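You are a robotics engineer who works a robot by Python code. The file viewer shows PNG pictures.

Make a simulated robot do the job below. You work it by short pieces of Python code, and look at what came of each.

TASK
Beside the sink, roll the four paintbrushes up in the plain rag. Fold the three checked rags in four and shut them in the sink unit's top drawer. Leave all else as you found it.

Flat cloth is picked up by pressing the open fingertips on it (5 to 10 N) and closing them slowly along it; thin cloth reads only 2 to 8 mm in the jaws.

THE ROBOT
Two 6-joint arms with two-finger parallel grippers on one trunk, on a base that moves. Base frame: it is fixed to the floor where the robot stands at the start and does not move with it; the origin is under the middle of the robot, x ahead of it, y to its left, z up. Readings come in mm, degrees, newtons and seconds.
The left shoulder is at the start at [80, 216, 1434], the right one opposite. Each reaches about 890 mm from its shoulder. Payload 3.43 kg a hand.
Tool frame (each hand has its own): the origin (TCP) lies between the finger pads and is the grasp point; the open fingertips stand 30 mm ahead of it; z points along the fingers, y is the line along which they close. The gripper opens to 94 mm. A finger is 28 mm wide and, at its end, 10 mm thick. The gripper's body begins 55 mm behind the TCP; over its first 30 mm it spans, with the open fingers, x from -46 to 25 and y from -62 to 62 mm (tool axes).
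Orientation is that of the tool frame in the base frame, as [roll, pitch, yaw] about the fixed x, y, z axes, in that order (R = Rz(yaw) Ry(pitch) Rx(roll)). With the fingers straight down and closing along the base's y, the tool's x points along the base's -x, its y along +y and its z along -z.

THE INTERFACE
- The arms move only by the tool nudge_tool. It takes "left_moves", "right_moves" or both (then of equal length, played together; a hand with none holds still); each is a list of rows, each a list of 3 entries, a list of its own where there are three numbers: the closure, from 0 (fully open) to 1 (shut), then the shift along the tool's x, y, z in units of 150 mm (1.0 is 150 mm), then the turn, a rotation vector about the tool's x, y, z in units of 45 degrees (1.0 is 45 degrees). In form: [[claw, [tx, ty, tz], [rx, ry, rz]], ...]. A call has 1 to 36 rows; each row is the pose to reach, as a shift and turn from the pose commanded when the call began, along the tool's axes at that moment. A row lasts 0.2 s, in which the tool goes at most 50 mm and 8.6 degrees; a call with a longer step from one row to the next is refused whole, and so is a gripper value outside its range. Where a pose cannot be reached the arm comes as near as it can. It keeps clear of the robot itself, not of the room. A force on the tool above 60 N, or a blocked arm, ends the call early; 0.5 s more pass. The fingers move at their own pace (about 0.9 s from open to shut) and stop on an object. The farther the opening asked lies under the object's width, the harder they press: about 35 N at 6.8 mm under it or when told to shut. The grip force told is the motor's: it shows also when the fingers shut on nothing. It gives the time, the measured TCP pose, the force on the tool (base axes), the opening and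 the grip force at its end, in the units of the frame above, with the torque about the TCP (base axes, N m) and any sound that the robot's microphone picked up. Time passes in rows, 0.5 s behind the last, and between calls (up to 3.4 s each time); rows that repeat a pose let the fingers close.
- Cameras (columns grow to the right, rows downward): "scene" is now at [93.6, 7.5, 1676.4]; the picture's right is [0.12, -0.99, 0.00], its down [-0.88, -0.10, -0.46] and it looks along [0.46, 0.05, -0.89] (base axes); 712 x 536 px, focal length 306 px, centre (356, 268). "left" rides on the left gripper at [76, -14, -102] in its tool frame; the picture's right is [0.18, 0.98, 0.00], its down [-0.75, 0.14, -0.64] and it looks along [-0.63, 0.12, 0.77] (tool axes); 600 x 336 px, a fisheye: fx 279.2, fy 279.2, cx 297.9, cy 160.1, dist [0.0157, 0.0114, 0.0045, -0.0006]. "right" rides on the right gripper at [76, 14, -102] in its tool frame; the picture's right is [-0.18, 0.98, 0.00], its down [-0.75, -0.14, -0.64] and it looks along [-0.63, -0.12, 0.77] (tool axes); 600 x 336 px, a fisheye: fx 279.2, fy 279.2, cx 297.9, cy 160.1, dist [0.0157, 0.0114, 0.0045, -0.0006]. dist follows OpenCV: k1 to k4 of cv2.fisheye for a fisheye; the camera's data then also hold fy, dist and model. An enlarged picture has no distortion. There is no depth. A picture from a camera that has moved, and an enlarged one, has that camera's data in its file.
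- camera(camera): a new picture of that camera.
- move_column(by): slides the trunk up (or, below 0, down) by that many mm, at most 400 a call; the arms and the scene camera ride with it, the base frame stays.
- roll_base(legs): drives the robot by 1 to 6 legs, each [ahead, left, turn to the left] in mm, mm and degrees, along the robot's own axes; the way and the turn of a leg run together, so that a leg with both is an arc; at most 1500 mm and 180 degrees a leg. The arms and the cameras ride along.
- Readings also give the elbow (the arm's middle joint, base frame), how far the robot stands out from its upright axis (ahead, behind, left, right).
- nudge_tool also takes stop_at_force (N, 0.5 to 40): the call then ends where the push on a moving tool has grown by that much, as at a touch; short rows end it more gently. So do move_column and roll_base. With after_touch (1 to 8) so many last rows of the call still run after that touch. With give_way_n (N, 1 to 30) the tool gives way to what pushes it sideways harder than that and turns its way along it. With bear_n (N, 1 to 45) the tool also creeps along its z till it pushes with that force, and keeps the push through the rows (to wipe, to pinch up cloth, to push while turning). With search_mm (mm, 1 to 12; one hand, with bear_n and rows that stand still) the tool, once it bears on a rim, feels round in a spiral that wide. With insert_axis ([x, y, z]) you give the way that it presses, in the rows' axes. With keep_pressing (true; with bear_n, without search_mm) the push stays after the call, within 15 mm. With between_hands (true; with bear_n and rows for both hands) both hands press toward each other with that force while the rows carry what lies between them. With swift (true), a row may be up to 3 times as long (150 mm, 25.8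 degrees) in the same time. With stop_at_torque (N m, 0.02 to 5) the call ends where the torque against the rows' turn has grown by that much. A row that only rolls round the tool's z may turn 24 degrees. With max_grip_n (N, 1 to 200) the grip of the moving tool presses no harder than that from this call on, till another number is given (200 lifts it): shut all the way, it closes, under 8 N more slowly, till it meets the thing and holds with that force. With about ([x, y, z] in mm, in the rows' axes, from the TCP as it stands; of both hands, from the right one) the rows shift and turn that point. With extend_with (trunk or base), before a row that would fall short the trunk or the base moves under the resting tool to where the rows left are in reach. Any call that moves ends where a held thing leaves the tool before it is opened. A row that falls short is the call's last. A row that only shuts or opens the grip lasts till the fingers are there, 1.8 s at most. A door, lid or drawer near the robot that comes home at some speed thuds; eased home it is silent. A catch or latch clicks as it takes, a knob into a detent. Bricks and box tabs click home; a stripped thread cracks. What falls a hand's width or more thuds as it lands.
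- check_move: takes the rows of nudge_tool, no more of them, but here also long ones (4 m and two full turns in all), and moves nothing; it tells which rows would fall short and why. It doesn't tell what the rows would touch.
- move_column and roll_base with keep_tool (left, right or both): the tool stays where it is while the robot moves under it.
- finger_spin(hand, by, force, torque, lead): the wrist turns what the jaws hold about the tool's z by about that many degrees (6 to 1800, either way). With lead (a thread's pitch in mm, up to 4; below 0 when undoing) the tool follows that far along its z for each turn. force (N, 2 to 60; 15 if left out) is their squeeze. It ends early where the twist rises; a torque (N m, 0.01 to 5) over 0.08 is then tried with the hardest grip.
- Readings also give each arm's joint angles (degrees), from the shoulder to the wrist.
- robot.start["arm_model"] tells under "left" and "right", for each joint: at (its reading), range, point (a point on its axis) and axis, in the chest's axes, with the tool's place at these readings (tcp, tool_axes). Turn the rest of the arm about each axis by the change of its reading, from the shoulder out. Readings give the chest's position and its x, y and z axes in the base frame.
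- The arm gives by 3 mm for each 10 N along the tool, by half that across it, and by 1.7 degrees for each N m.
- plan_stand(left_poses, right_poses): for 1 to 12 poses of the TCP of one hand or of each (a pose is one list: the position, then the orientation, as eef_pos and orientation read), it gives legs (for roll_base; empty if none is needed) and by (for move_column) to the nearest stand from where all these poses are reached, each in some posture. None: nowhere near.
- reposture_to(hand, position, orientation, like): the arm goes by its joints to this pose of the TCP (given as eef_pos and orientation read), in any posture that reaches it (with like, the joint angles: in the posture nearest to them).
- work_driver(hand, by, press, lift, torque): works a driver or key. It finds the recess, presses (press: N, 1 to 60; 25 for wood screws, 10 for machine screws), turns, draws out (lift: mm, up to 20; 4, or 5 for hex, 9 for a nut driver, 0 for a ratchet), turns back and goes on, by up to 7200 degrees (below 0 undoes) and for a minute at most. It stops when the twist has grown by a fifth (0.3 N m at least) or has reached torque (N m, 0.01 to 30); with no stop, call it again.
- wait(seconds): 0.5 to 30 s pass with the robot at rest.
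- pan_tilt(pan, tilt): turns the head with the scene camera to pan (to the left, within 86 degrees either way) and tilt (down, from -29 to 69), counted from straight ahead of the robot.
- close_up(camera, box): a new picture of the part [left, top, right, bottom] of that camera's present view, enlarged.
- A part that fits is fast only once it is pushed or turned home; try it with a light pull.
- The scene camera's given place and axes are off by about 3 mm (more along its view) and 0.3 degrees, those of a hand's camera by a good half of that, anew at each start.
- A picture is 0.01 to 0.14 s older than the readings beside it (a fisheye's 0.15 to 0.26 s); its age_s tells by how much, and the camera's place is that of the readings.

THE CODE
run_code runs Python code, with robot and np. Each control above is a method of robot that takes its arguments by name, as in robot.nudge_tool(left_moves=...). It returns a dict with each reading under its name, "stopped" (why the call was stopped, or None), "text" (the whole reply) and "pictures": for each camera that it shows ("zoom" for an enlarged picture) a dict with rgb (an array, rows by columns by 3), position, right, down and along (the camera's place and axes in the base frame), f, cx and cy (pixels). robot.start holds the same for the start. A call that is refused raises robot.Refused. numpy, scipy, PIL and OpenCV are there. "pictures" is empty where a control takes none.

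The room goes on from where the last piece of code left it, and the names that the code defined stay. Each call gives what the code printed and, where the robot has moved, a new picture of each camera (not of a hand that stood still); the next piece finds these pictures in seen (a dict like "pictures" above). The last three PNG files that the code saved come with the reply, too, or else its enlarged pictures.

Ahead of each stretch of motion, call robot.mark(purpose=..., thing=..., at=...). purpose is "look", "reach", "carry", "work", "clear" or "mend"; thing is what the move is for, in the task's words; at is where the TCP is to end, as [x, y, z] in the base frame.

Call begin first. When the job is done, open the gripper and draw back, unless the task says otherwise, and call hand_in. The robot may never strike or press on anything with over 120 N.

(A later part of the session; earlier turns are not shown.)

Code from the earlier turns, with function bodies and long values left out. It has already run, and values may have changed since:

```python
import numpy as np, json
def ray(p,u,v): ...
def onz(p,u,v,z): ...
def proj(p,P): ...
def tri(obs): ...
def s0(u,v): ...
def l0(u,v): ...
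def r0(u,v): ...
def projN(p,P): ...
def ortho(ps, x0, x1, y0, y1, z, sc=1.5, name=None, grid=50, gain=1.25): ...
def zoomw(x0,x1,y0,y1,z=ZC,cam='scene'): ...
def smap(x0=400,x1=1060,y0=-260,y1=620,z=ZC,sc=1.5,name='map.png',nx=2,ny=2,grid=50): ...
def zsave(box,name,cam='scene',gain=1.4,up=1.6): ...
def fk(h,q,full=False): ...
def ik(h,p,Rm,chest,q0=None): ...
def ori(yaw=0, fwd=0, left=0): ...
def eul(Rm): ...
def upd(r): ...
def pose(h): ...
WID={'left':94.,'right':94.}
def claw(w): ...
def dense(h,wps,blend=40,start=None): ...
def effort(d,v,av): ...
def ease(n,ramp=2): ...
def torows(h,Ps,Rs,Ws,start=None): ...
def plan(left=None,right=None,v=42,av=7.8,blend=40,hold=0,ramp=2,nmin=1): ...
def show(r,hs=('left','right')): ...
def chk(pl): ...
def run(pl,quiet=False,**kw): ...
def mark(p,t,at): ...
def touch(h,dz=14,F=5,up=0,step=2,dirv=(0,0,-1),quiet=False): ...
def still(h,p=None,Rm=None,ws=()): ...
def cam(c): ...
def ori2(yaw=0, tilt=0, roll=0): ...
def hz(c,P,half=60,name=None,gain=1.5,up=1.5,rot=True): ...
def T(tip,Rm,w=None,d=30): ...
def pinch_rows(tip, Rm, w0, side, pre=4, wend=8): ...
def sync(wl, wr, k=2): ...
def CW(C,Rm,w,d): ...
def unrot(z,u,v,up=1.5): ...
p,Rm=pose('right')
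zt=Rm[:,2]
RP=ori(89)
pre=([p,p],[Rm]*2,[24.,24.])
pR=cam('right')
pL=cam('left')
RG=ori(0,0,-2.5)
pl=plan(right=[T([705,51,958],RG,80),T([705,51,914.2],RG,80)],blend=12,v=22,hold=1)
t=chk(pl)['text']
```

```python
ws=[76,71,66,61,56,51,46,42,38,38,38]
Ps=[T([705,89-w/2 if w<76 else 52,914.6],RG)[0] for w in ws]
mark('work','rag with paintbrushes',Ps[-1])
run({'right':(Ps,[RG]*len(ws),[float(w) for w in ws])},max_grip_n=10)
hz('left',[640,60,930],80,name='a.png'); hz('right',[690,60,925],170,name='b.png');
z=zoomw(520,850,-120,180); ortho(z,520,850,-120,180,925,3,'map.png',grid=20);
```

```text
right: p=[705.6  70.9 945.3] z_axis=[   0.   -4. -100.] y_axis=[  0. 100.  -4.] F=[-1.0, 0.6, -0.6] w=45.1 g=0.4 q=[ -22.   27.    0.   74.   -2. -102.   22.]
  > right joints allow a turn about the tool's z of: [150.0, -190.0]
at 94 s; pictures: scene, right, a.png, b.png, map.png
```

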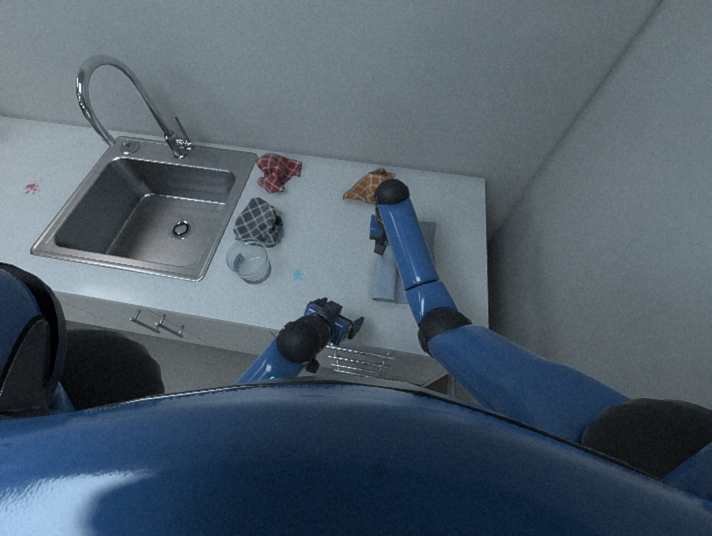

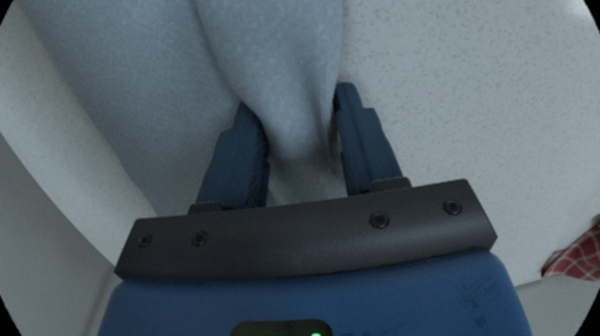

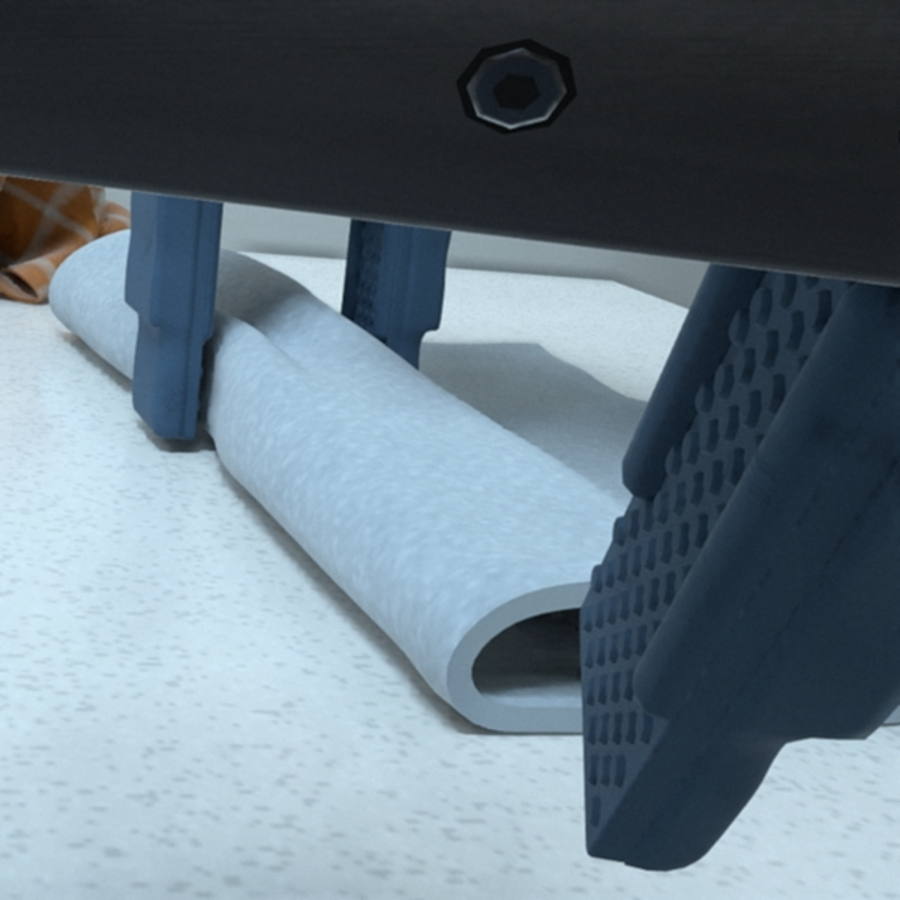

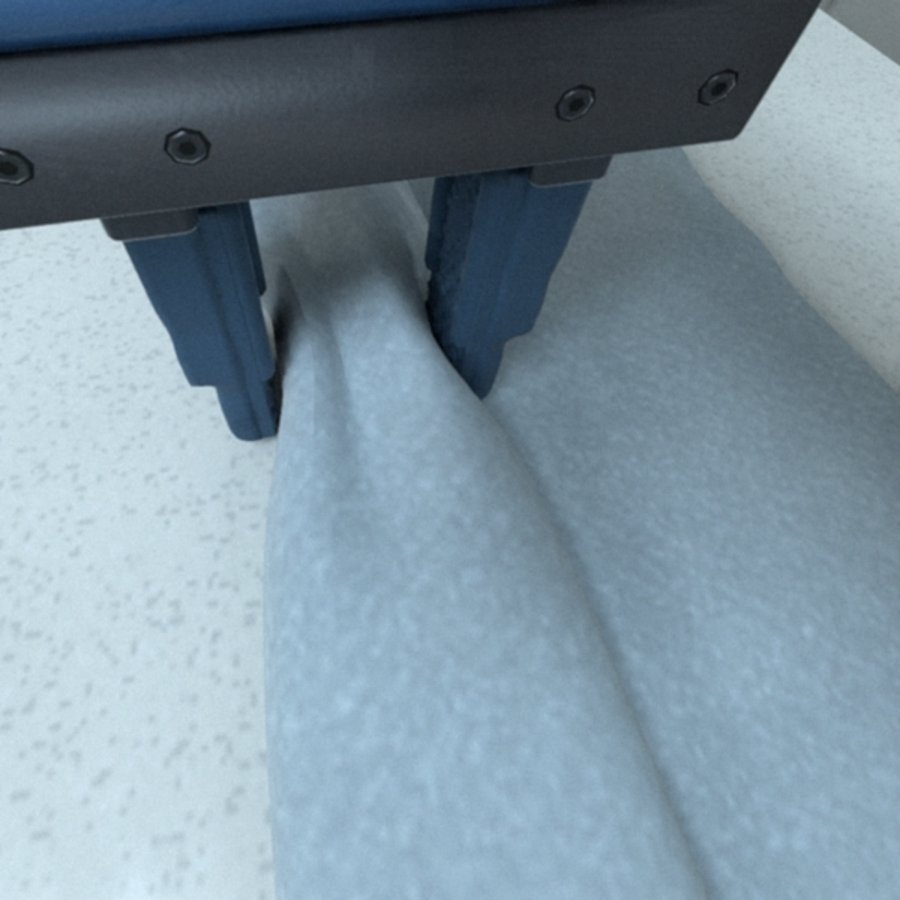

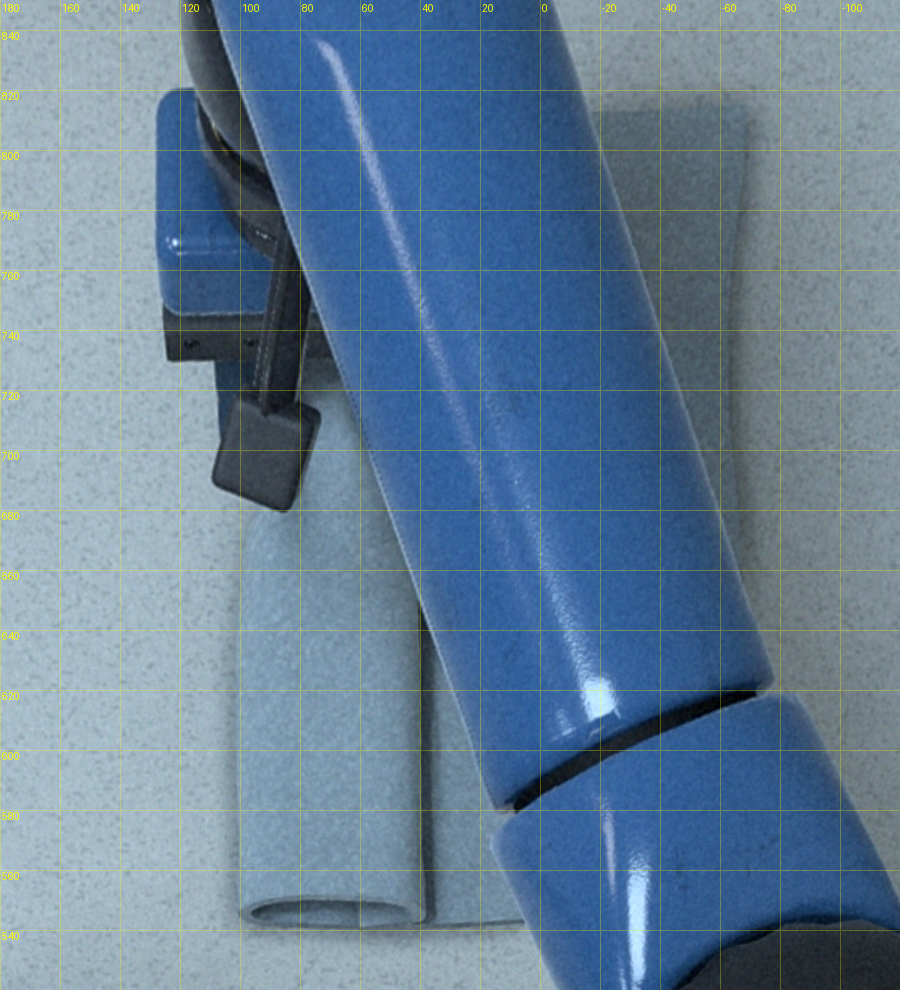

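```python
mark('work','rag with paintbrushes',T([705,55,934],ori(0,0,63))[0])
run({'right':still('right',ws=[0,0])},max_grip_n=12)
hz('left',[640,60,930],80,name='a.png'); hz('right',[690,65,930],170,name='b.png');
```

```text
right: p=[705.4  71.  945.9] z_axis=[   0.   -4. -100.] y_axis=[  0. 100.  -4.] F=[-1.5, 1.2, 2.0] w=30.9 g=9.5 q=[ -22.   27.    0.   74.   -2. -102.   22.]
  > right joints allow a turn about the tool's z of: [150.0, -190.0]
at 95 s; pictures: scene, right, a.png, b.png
```

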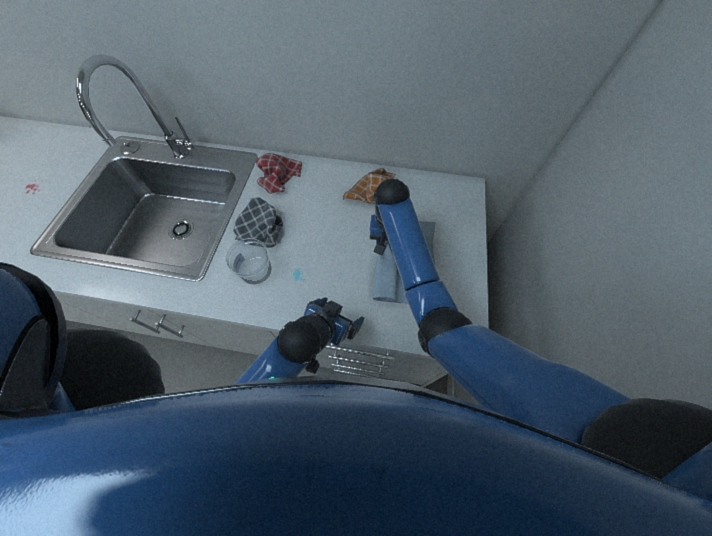

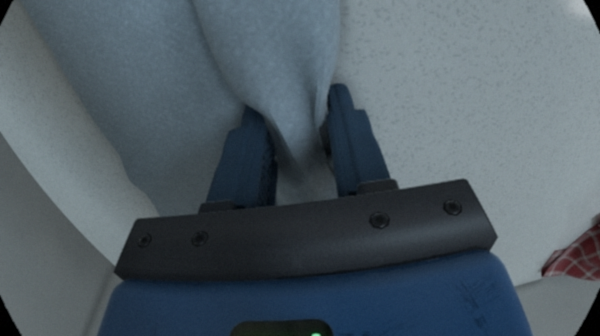

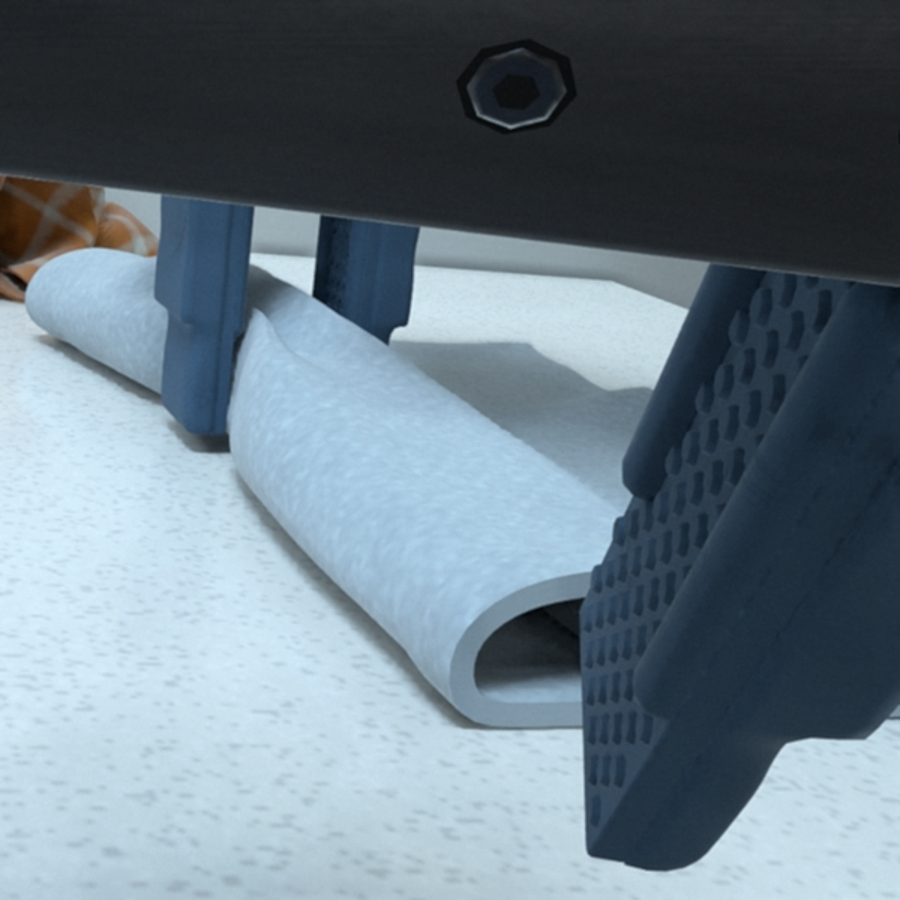

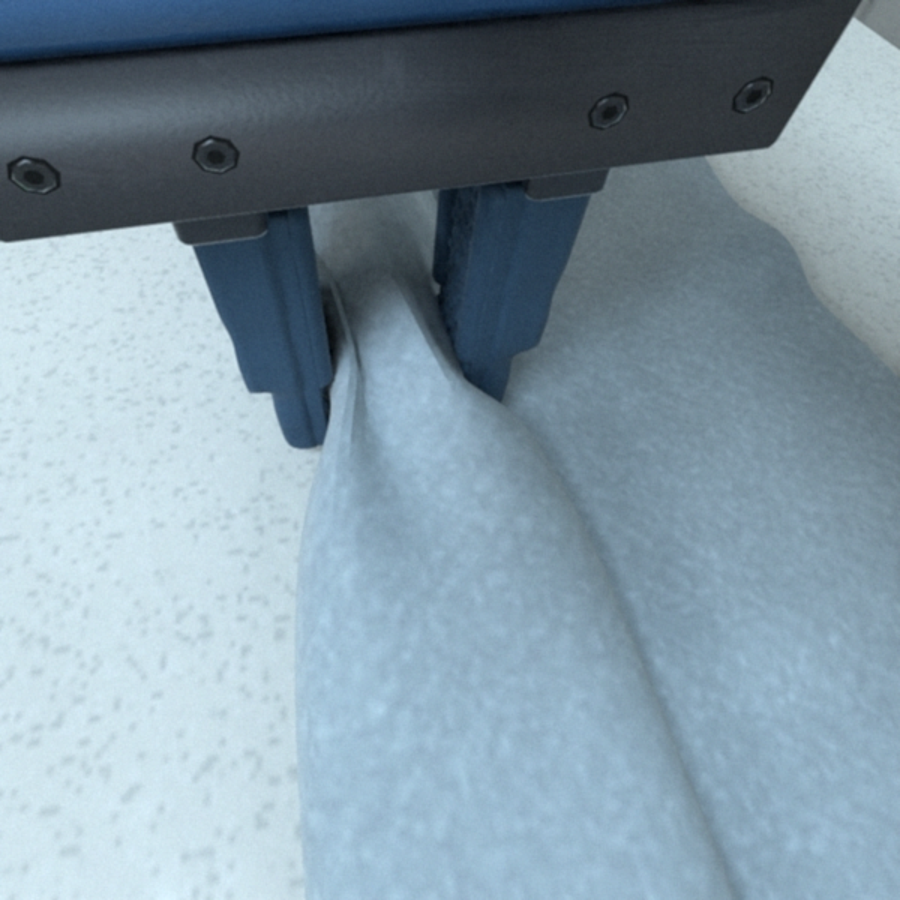

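```python
def flip_wps(x,yc,w,zb=915.5,th=(10,24,40,56,70),adv=8,yaw=0,wc=0):
    r=w/2+10; yp=yc-r
    return [T([x,yp+r*np.cos(np.radians(a))-adv*a/th[-1],zb+r*np.sin(np.radians(a))],ori(yaw,0,a),wc) for a in th]
wps=flip_wps(705,70,31)
pl=sync(None,wps,2); t=chk(pl)['text'];print(t)
if 'every row' in t:
    mark('work','rag with paintbrushes',wps[-1][0]); run(pl)
    hz('right',[680,40,930],200,name='b.png');
    z=zoomw(520,850,-120,180); ortho(z,520,850,-120,180,930,3,'map.png',grid=20)
```

```text
every row is in reach
 right: p=[705.4  16.3 948.4] z_axis=[ -0.  94. -34.] y_axis=[ 0. 34. 94.] F=[-2.2, 0.8, -0.8] w=18.3 g=9.5 q=[  7.  23.   0.  56.  69. -93. -12.]
  > right joints allow a turn about the tool's z of: [180.0, -160.0]
at 101 s; pictures: scene, right, b.png, map.png
```

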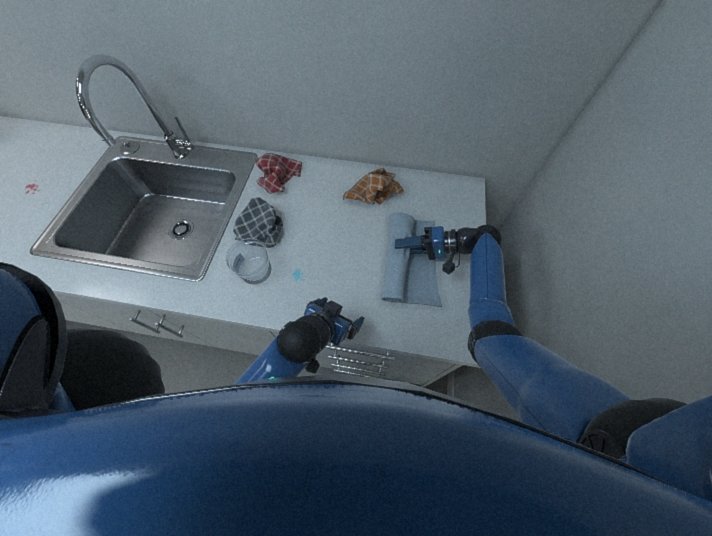

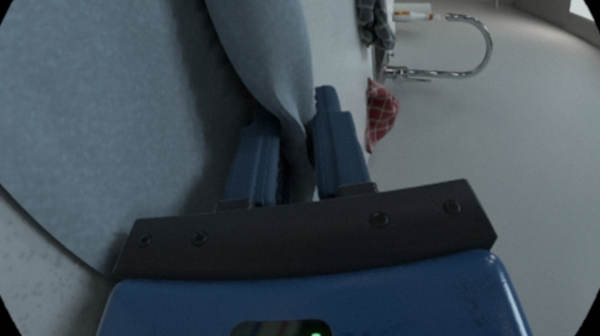

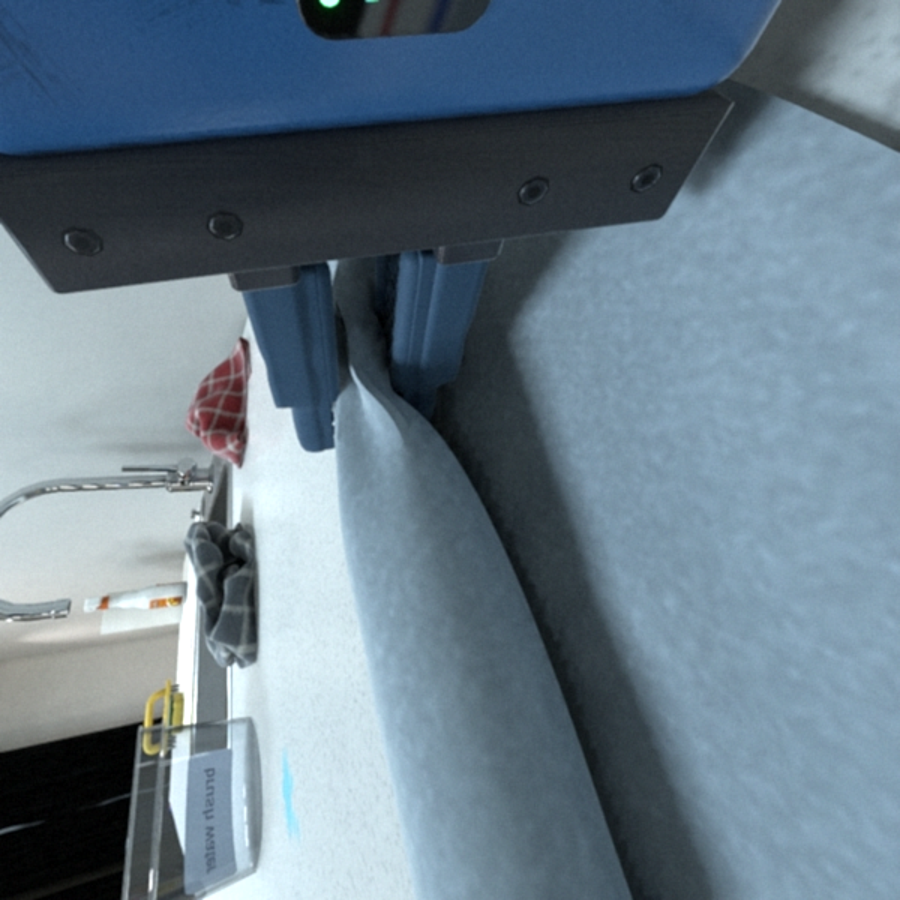

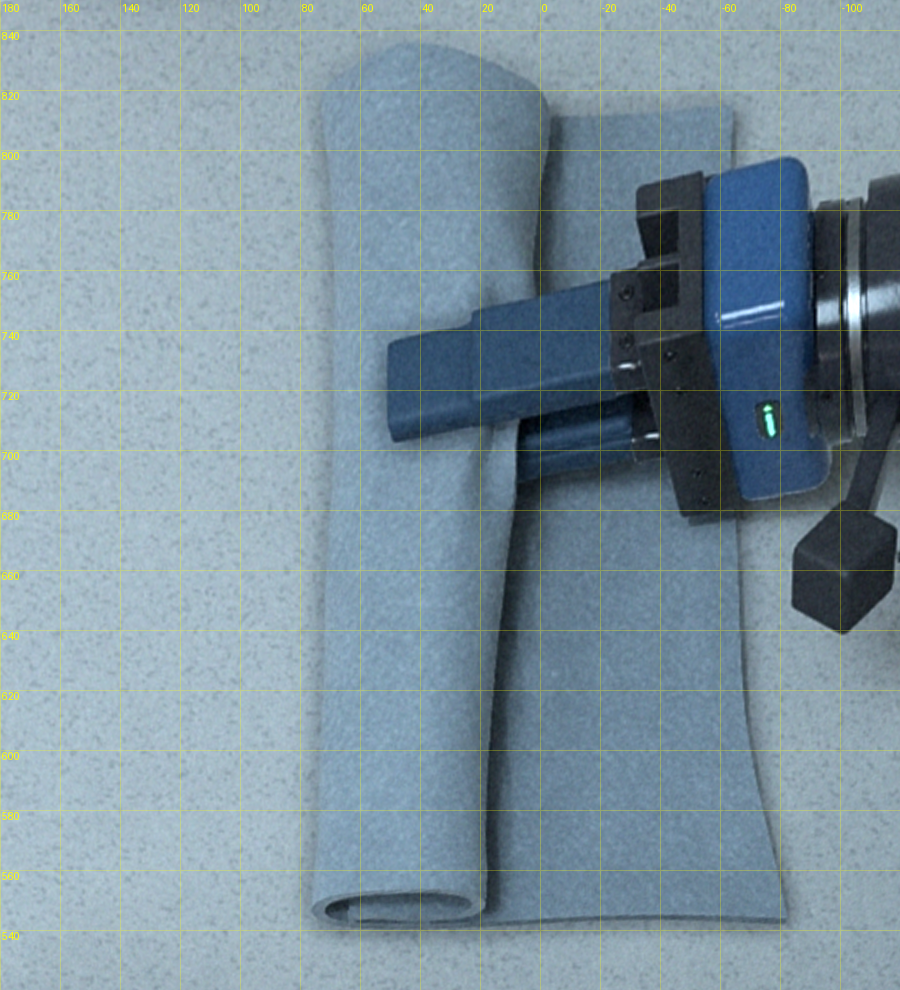

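```python
p,Rm=pose('right')
RLp=ori(-90,0,-10)
pl=plan(left=[([580,150,1010],ori(-55,18,-5),94),T([700,76,975],RLp,94),T([700,74,955],RLp,94)],right=[(p+[0,14,-3],Rm,0)],blend=25)
t=chk(pl)['text'];print(len(pl['left'][0]),t)
if 'every row' in t:
    mark('reach','rag with paintbrushes',T([700,74,935],RLp)[0]); run(pl)
    hz('right',[680,50,930],200,name='b.png'); hz('left',[700,60,930],230,name='a.png')
    z=zoomw(520,850,-120,180); ortho(z,520,850,-120,180,930,3,'map.png',grid=20)
```

```text
12 every row is in reach
 left: p=[699.6  79.6 984.2] z_axis=[ -0. -18. -98.] y_axis=[100.  -1.  -0.] F=[0.0, -2.3, -0.7] w=93.9 g=0.1 q=[ -23.   27.    0.   81.   10. -103.  -65.]
 right: p=[704.9  30.8 945.8] z_axis=[ -0.  94. -34.] y_axis=[ 0. 34. 94.] F=[-2.2, 1.0, -1.2] w=18.3 g=10.0 q=[  6.  23.   0.  56.  69. -91. -12.]
  > left joints allow a turn about the tool's z of: [100.0, -230.0]
  > right joints allow a turn about the tool's z of: [180.0, -160.0]
at 104 s; pictures: scene, right, left, b.png, a.png, map.png
```

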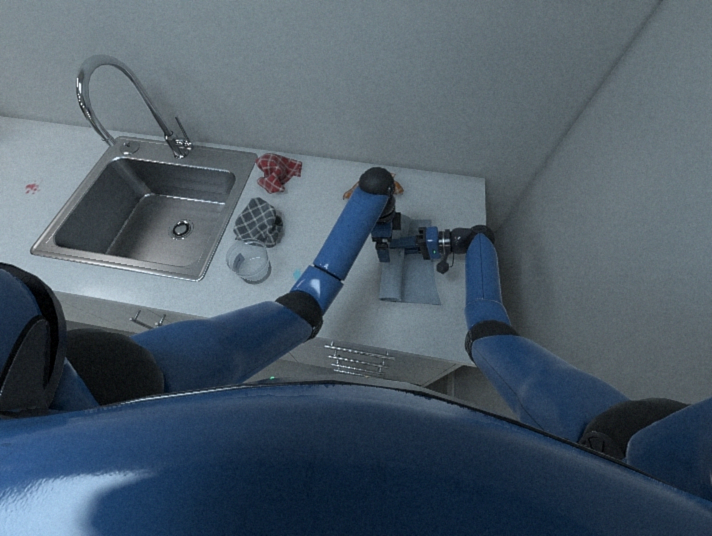

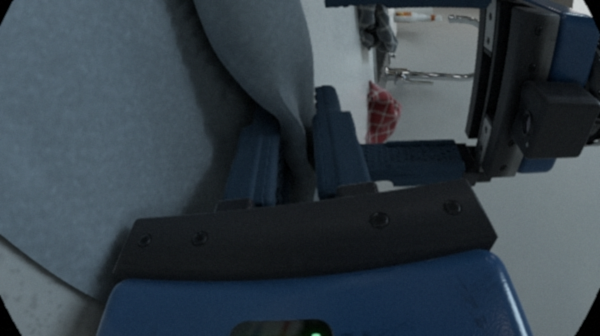

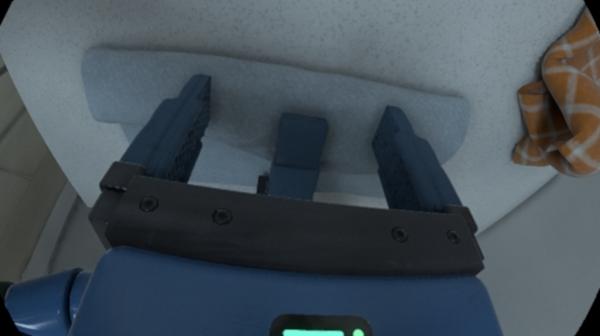

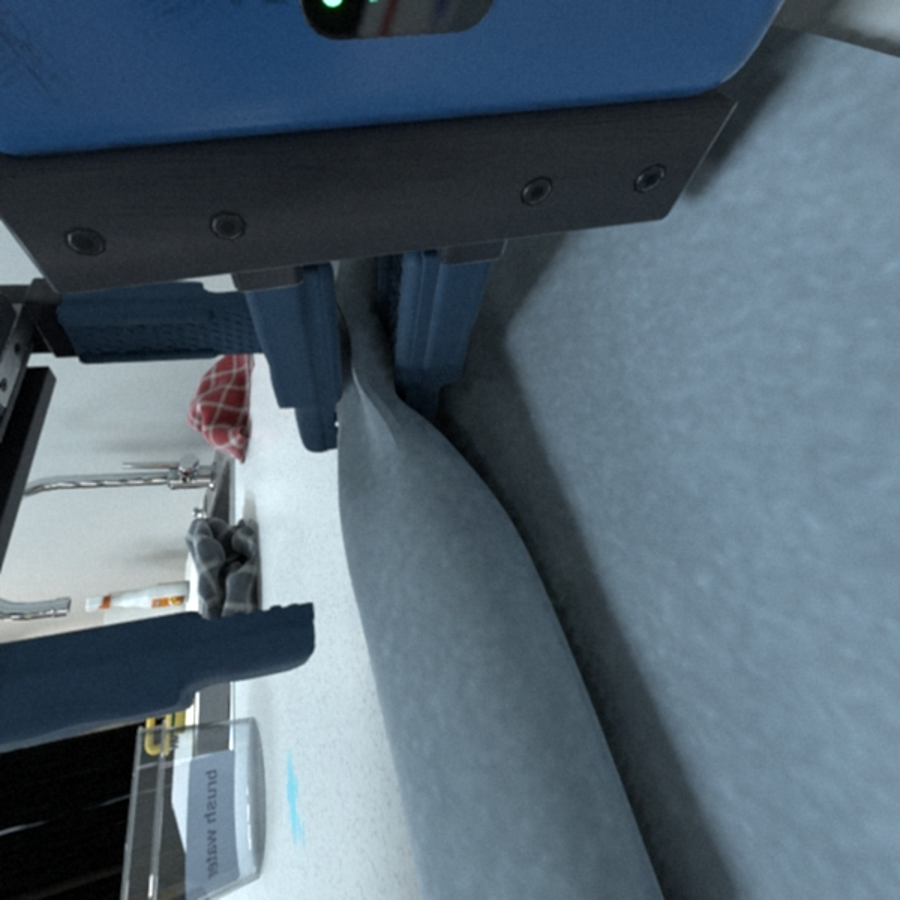

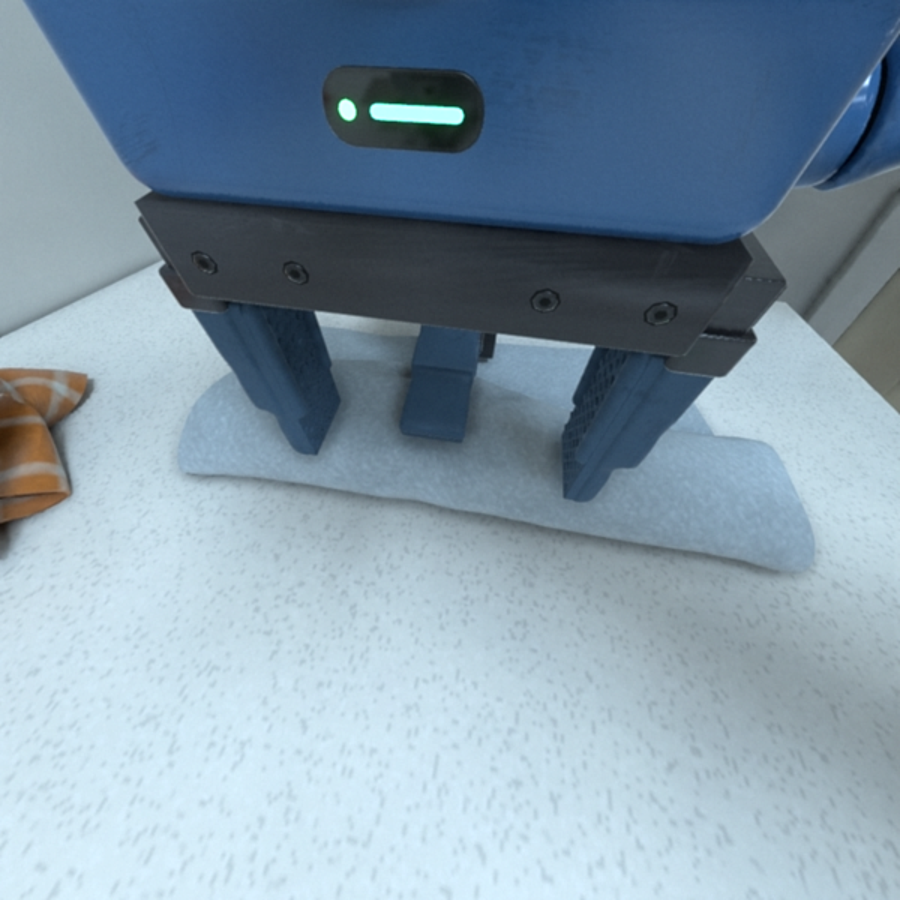

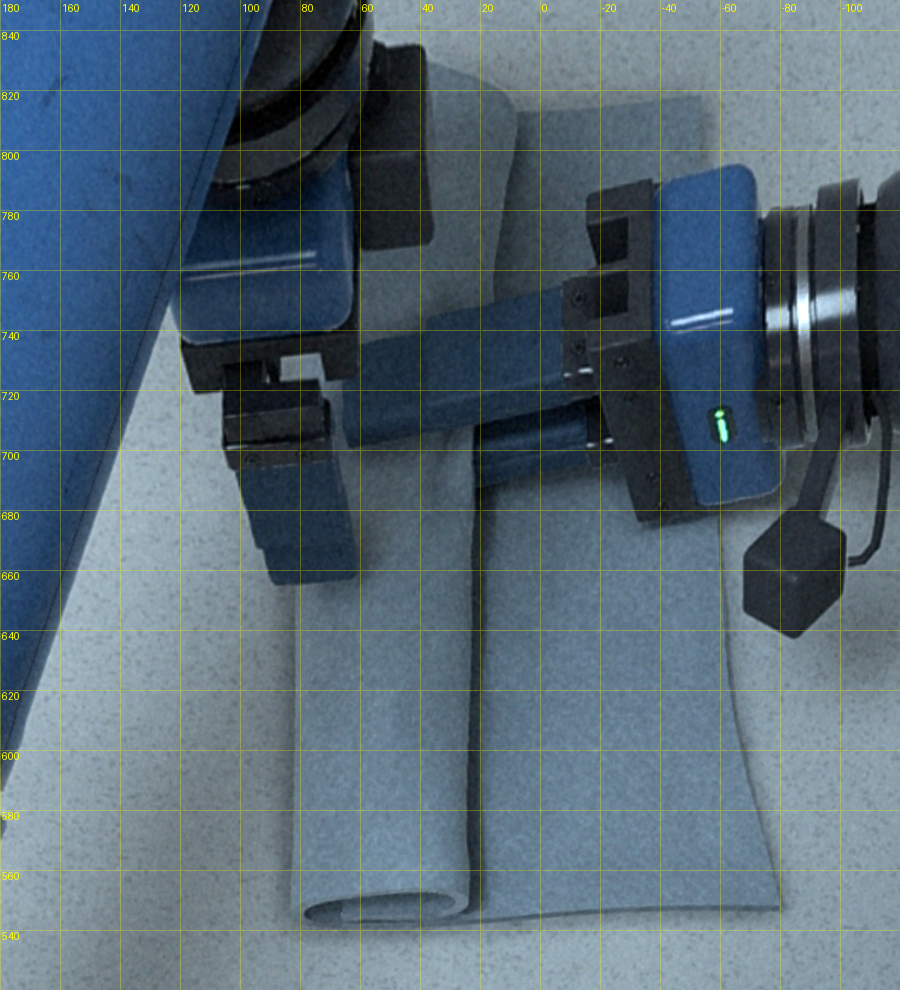

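```python
RLp=ori(-90,0,-4)
mark('work','rag with paintbrushes',T([690,68,932],RLp)[0])
Ps=[T([695,71,950],ori(-90,0,-7))[0]]+[T([690,68,z],RLp)[0] for z in np.arange(945,919,-3.)]
r=run({'left':(Ps,[ori(-90,0,-7)]+[RLp]*(len(Ps)-1),[94.]*len(Ps))},stop_at_force=5)
p,Rm=pose('left'); print('tip',p+30*Rm[:,2])
hz('right',[680,60,930],170,name='b.png'); hz('left',[690,60,930],170,name='a.png');
```

```text
left: p=[690.5  70.  973. ] z_axis=[   0.   -6. -100.] y_axis=[100.   1.   0.] F=[1.6, 1.1, 1.8] w=93.9 g=0.1 q=[ -27.   27.    0.   78.    3. -104.  -62.]
 STOPPED: stopped in row 5 (left hand): the force on the tool changed by as much as was asked; the commanded pose now lies on the row's line, as far along as the tool got
  > left joints allow a turn about the tool's z of: [110.0, -230.0]
  > stopped in row 5 (left hand): the force on the tool changed by as much as was asked; the commanded pose now lies on the row's line, as far along as the tool got
tip [690.6  68.1 943.1]
at 106 s; pictures: scene, left, b.png, a.png
```

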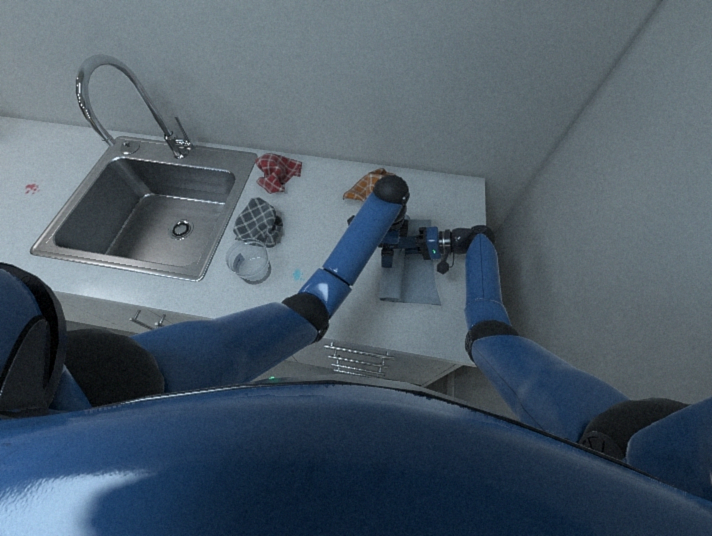

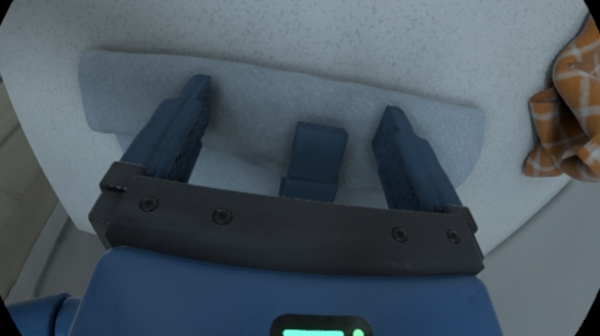

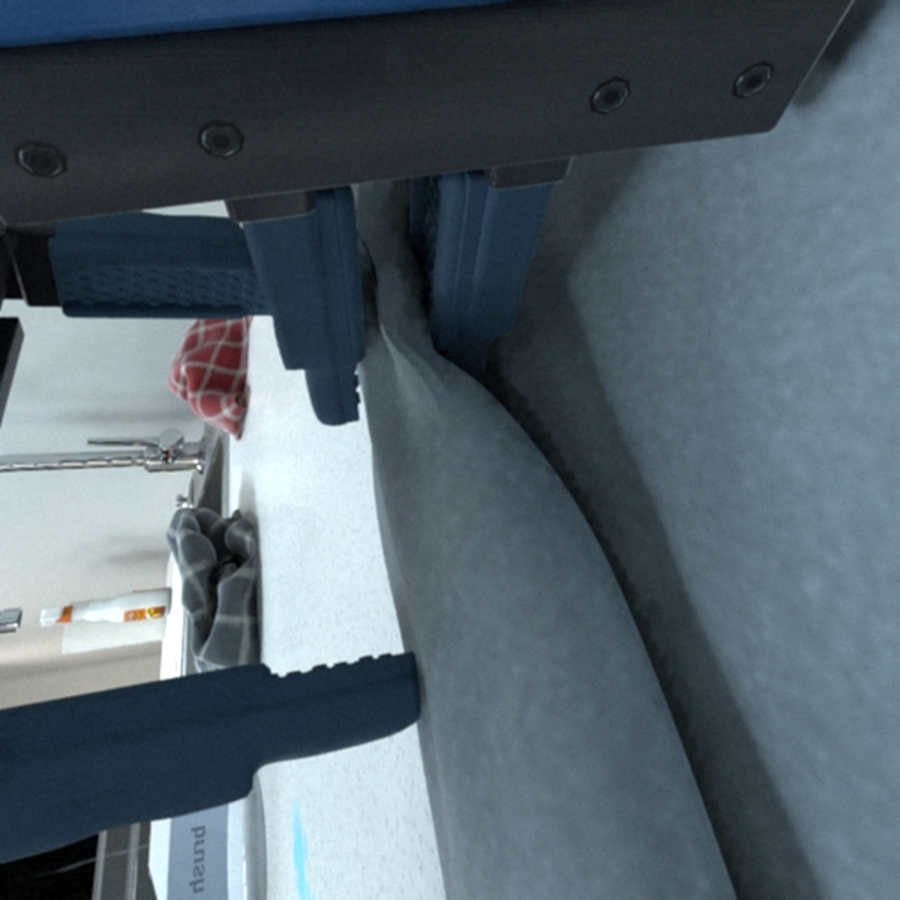

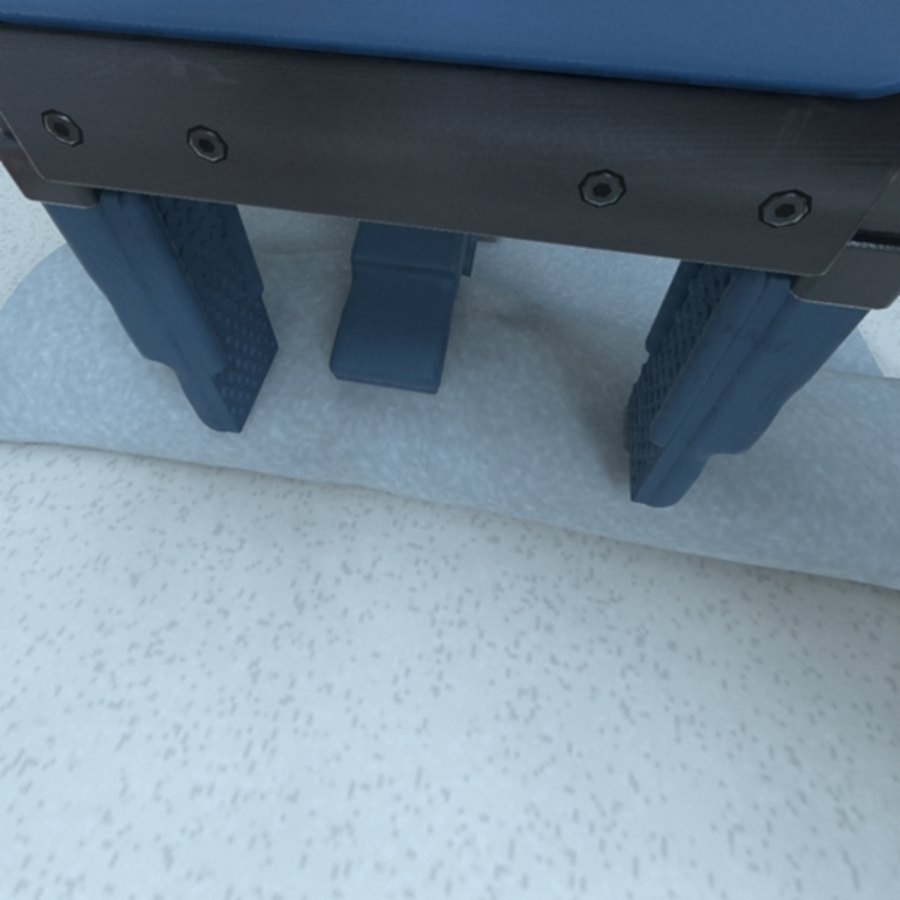

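```python
mark('work','rag with paintbrushes',T([690,77,933],RLp)[0])
Ps=[T([690,73,944],RLp)[0]]+[T([690,77,941],RLp)[0]]*6
r=run({'left':(Ps,[RLp]*len(Ps),[94.]*len(Ps))},bear_n=4,keep_pressing=True)
p,Rm=pose('left'); print('tip',p+30*Rm[:,2])
hz('right',[680,60,930],170,name='b.png'); hz('left',[690,60,930],170,name='a.png');
```

```text
left: p=[689.7  78.1 968.3] z_axis=[   1.   -8. -100.] y_axis=[100.  -1.   1.] F=[-1.7, -1.7, 4.0] w=93.9 g=0.1 q=[ -26.   26.    0.   79.    4. -103.  -64.]
  > left joints allow a turn about the tool's z of: [100.0, -230.0]
tip [689.9  75.8 938.4]
at 108 s; pictures: scene, left, b.png, a.png
```

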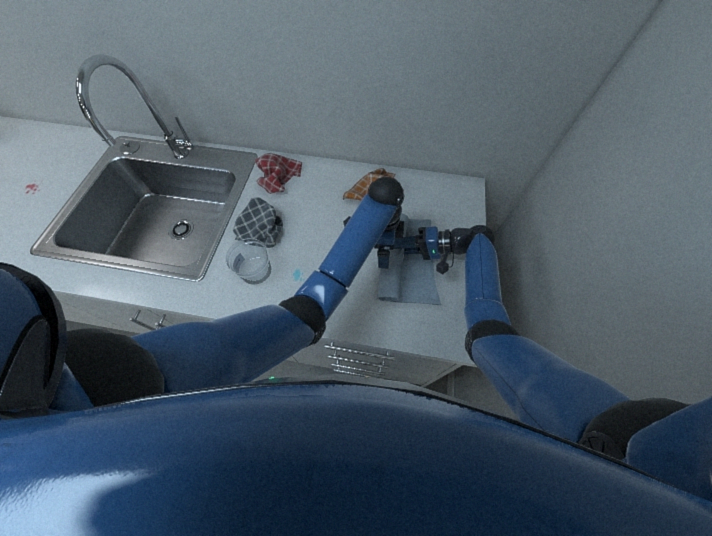

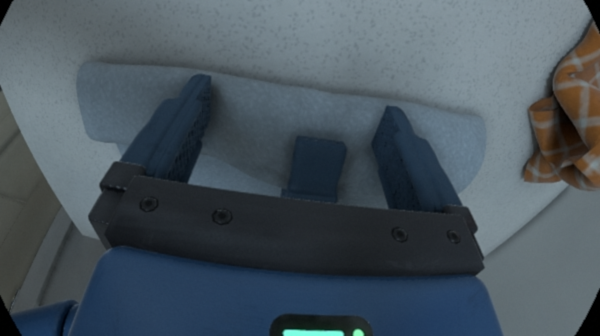

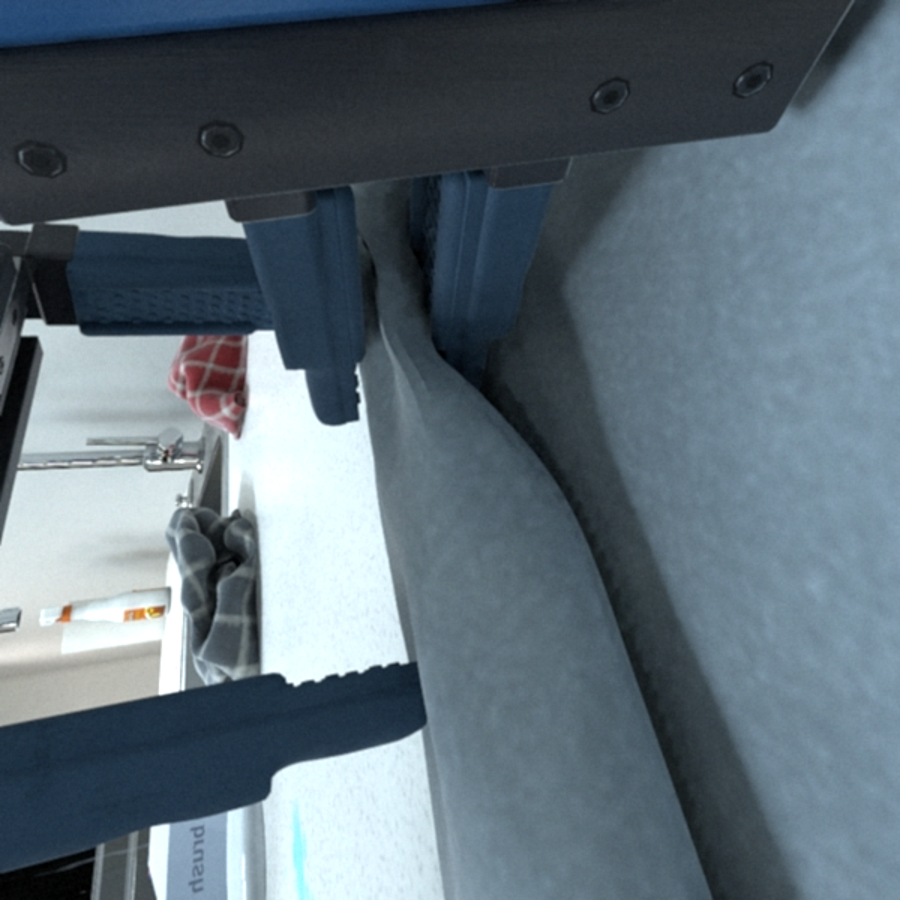

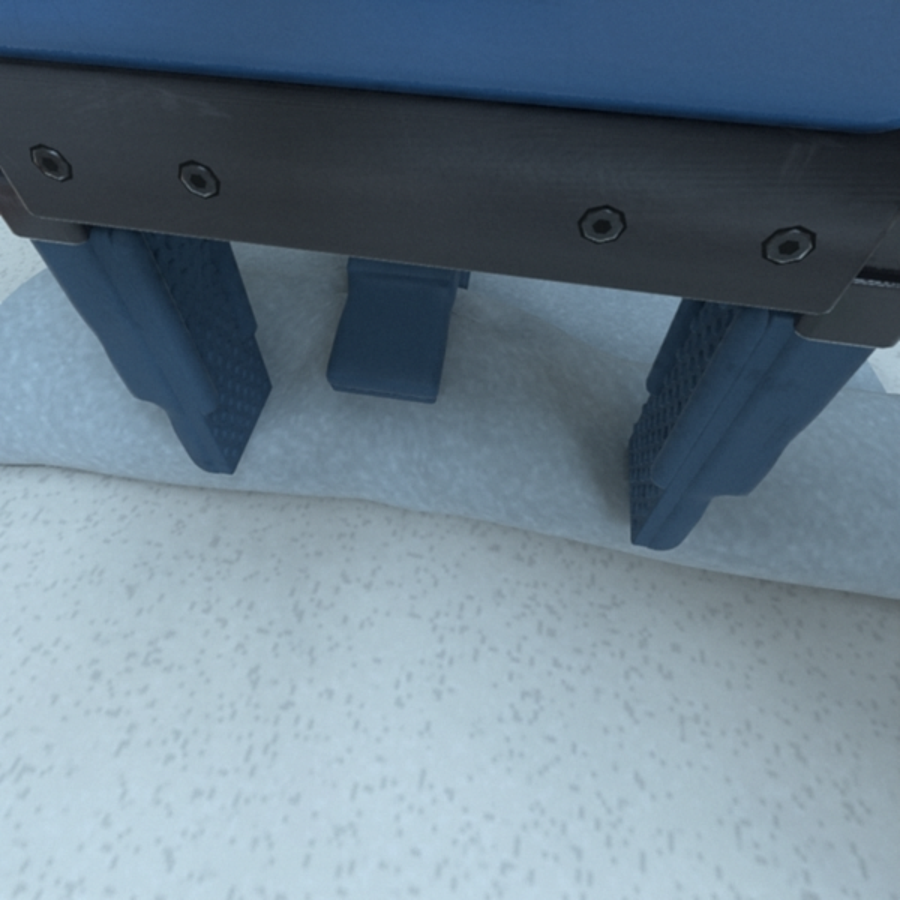

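```python
p,Rm=pose('right'); zt=Rm[:,2]
pre=([p+[0,0,1],p+[0,0,1]],[Rm]*2,[25.,25.]); WID['right']=25.
pl=plan(right=[(p-48*zt+[0,0,-3],Rm,26),([620,-90,1000],ori(0,15,40),60),([478,-60,975],ori2(10,36),94)],blend=18,v=32)
pl={'right':tuple(a+b for a,b in zip(pre,pl['right']))}
t=chk(pl)['text'];print(len(pl['right'][0]),t)
if 'every row' in t:
    mark('clear','rag with paintbrushes',[478,-60,975]); r=run(pl,max_grip_n=20); show(r,('left',))
    p,Rm=pose('left'); print('tip',p+30*Rm[:,2])
    hz('right',[590,30,925],70,name='b.png'); hz('left',[690,50,930],230,name='a.png')
    z=zoomw(520,850,-120,180); ortho(z,520,850,-120,180,925,3,'map.png',grid=20)
```

```text
16 every row is in reach
 right: p=[477.  -60.5 975.5] z_axis=[ 58.  10. -81.] y_axis=[-17.  99.  -0.] F=[0.4, -1.0, -0.7] w=92.4 g=0.0 q=[-16. -36.   0. 137.  -4. -64.   6.]
  > right joints allow a turn about the tool's z of: [160.0, -170.0]
 left: p=[689.7  77.2 957. ] z_axis=[   0.   -8. -100.] y_axis=[100.  -0.   0.] F=[-2.1, -1.4, 2.4] w=93.9 g=0.0 q=[ -26.   26.    0.   77.    4. -101.  -64.]
  > right joints allow a turn about the tool's z of: [160.0, -170.0]
tip [689.7  74.9 927.1]
at 112 s; pictures: scene, right, left, b.png, a.png, map.png
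```

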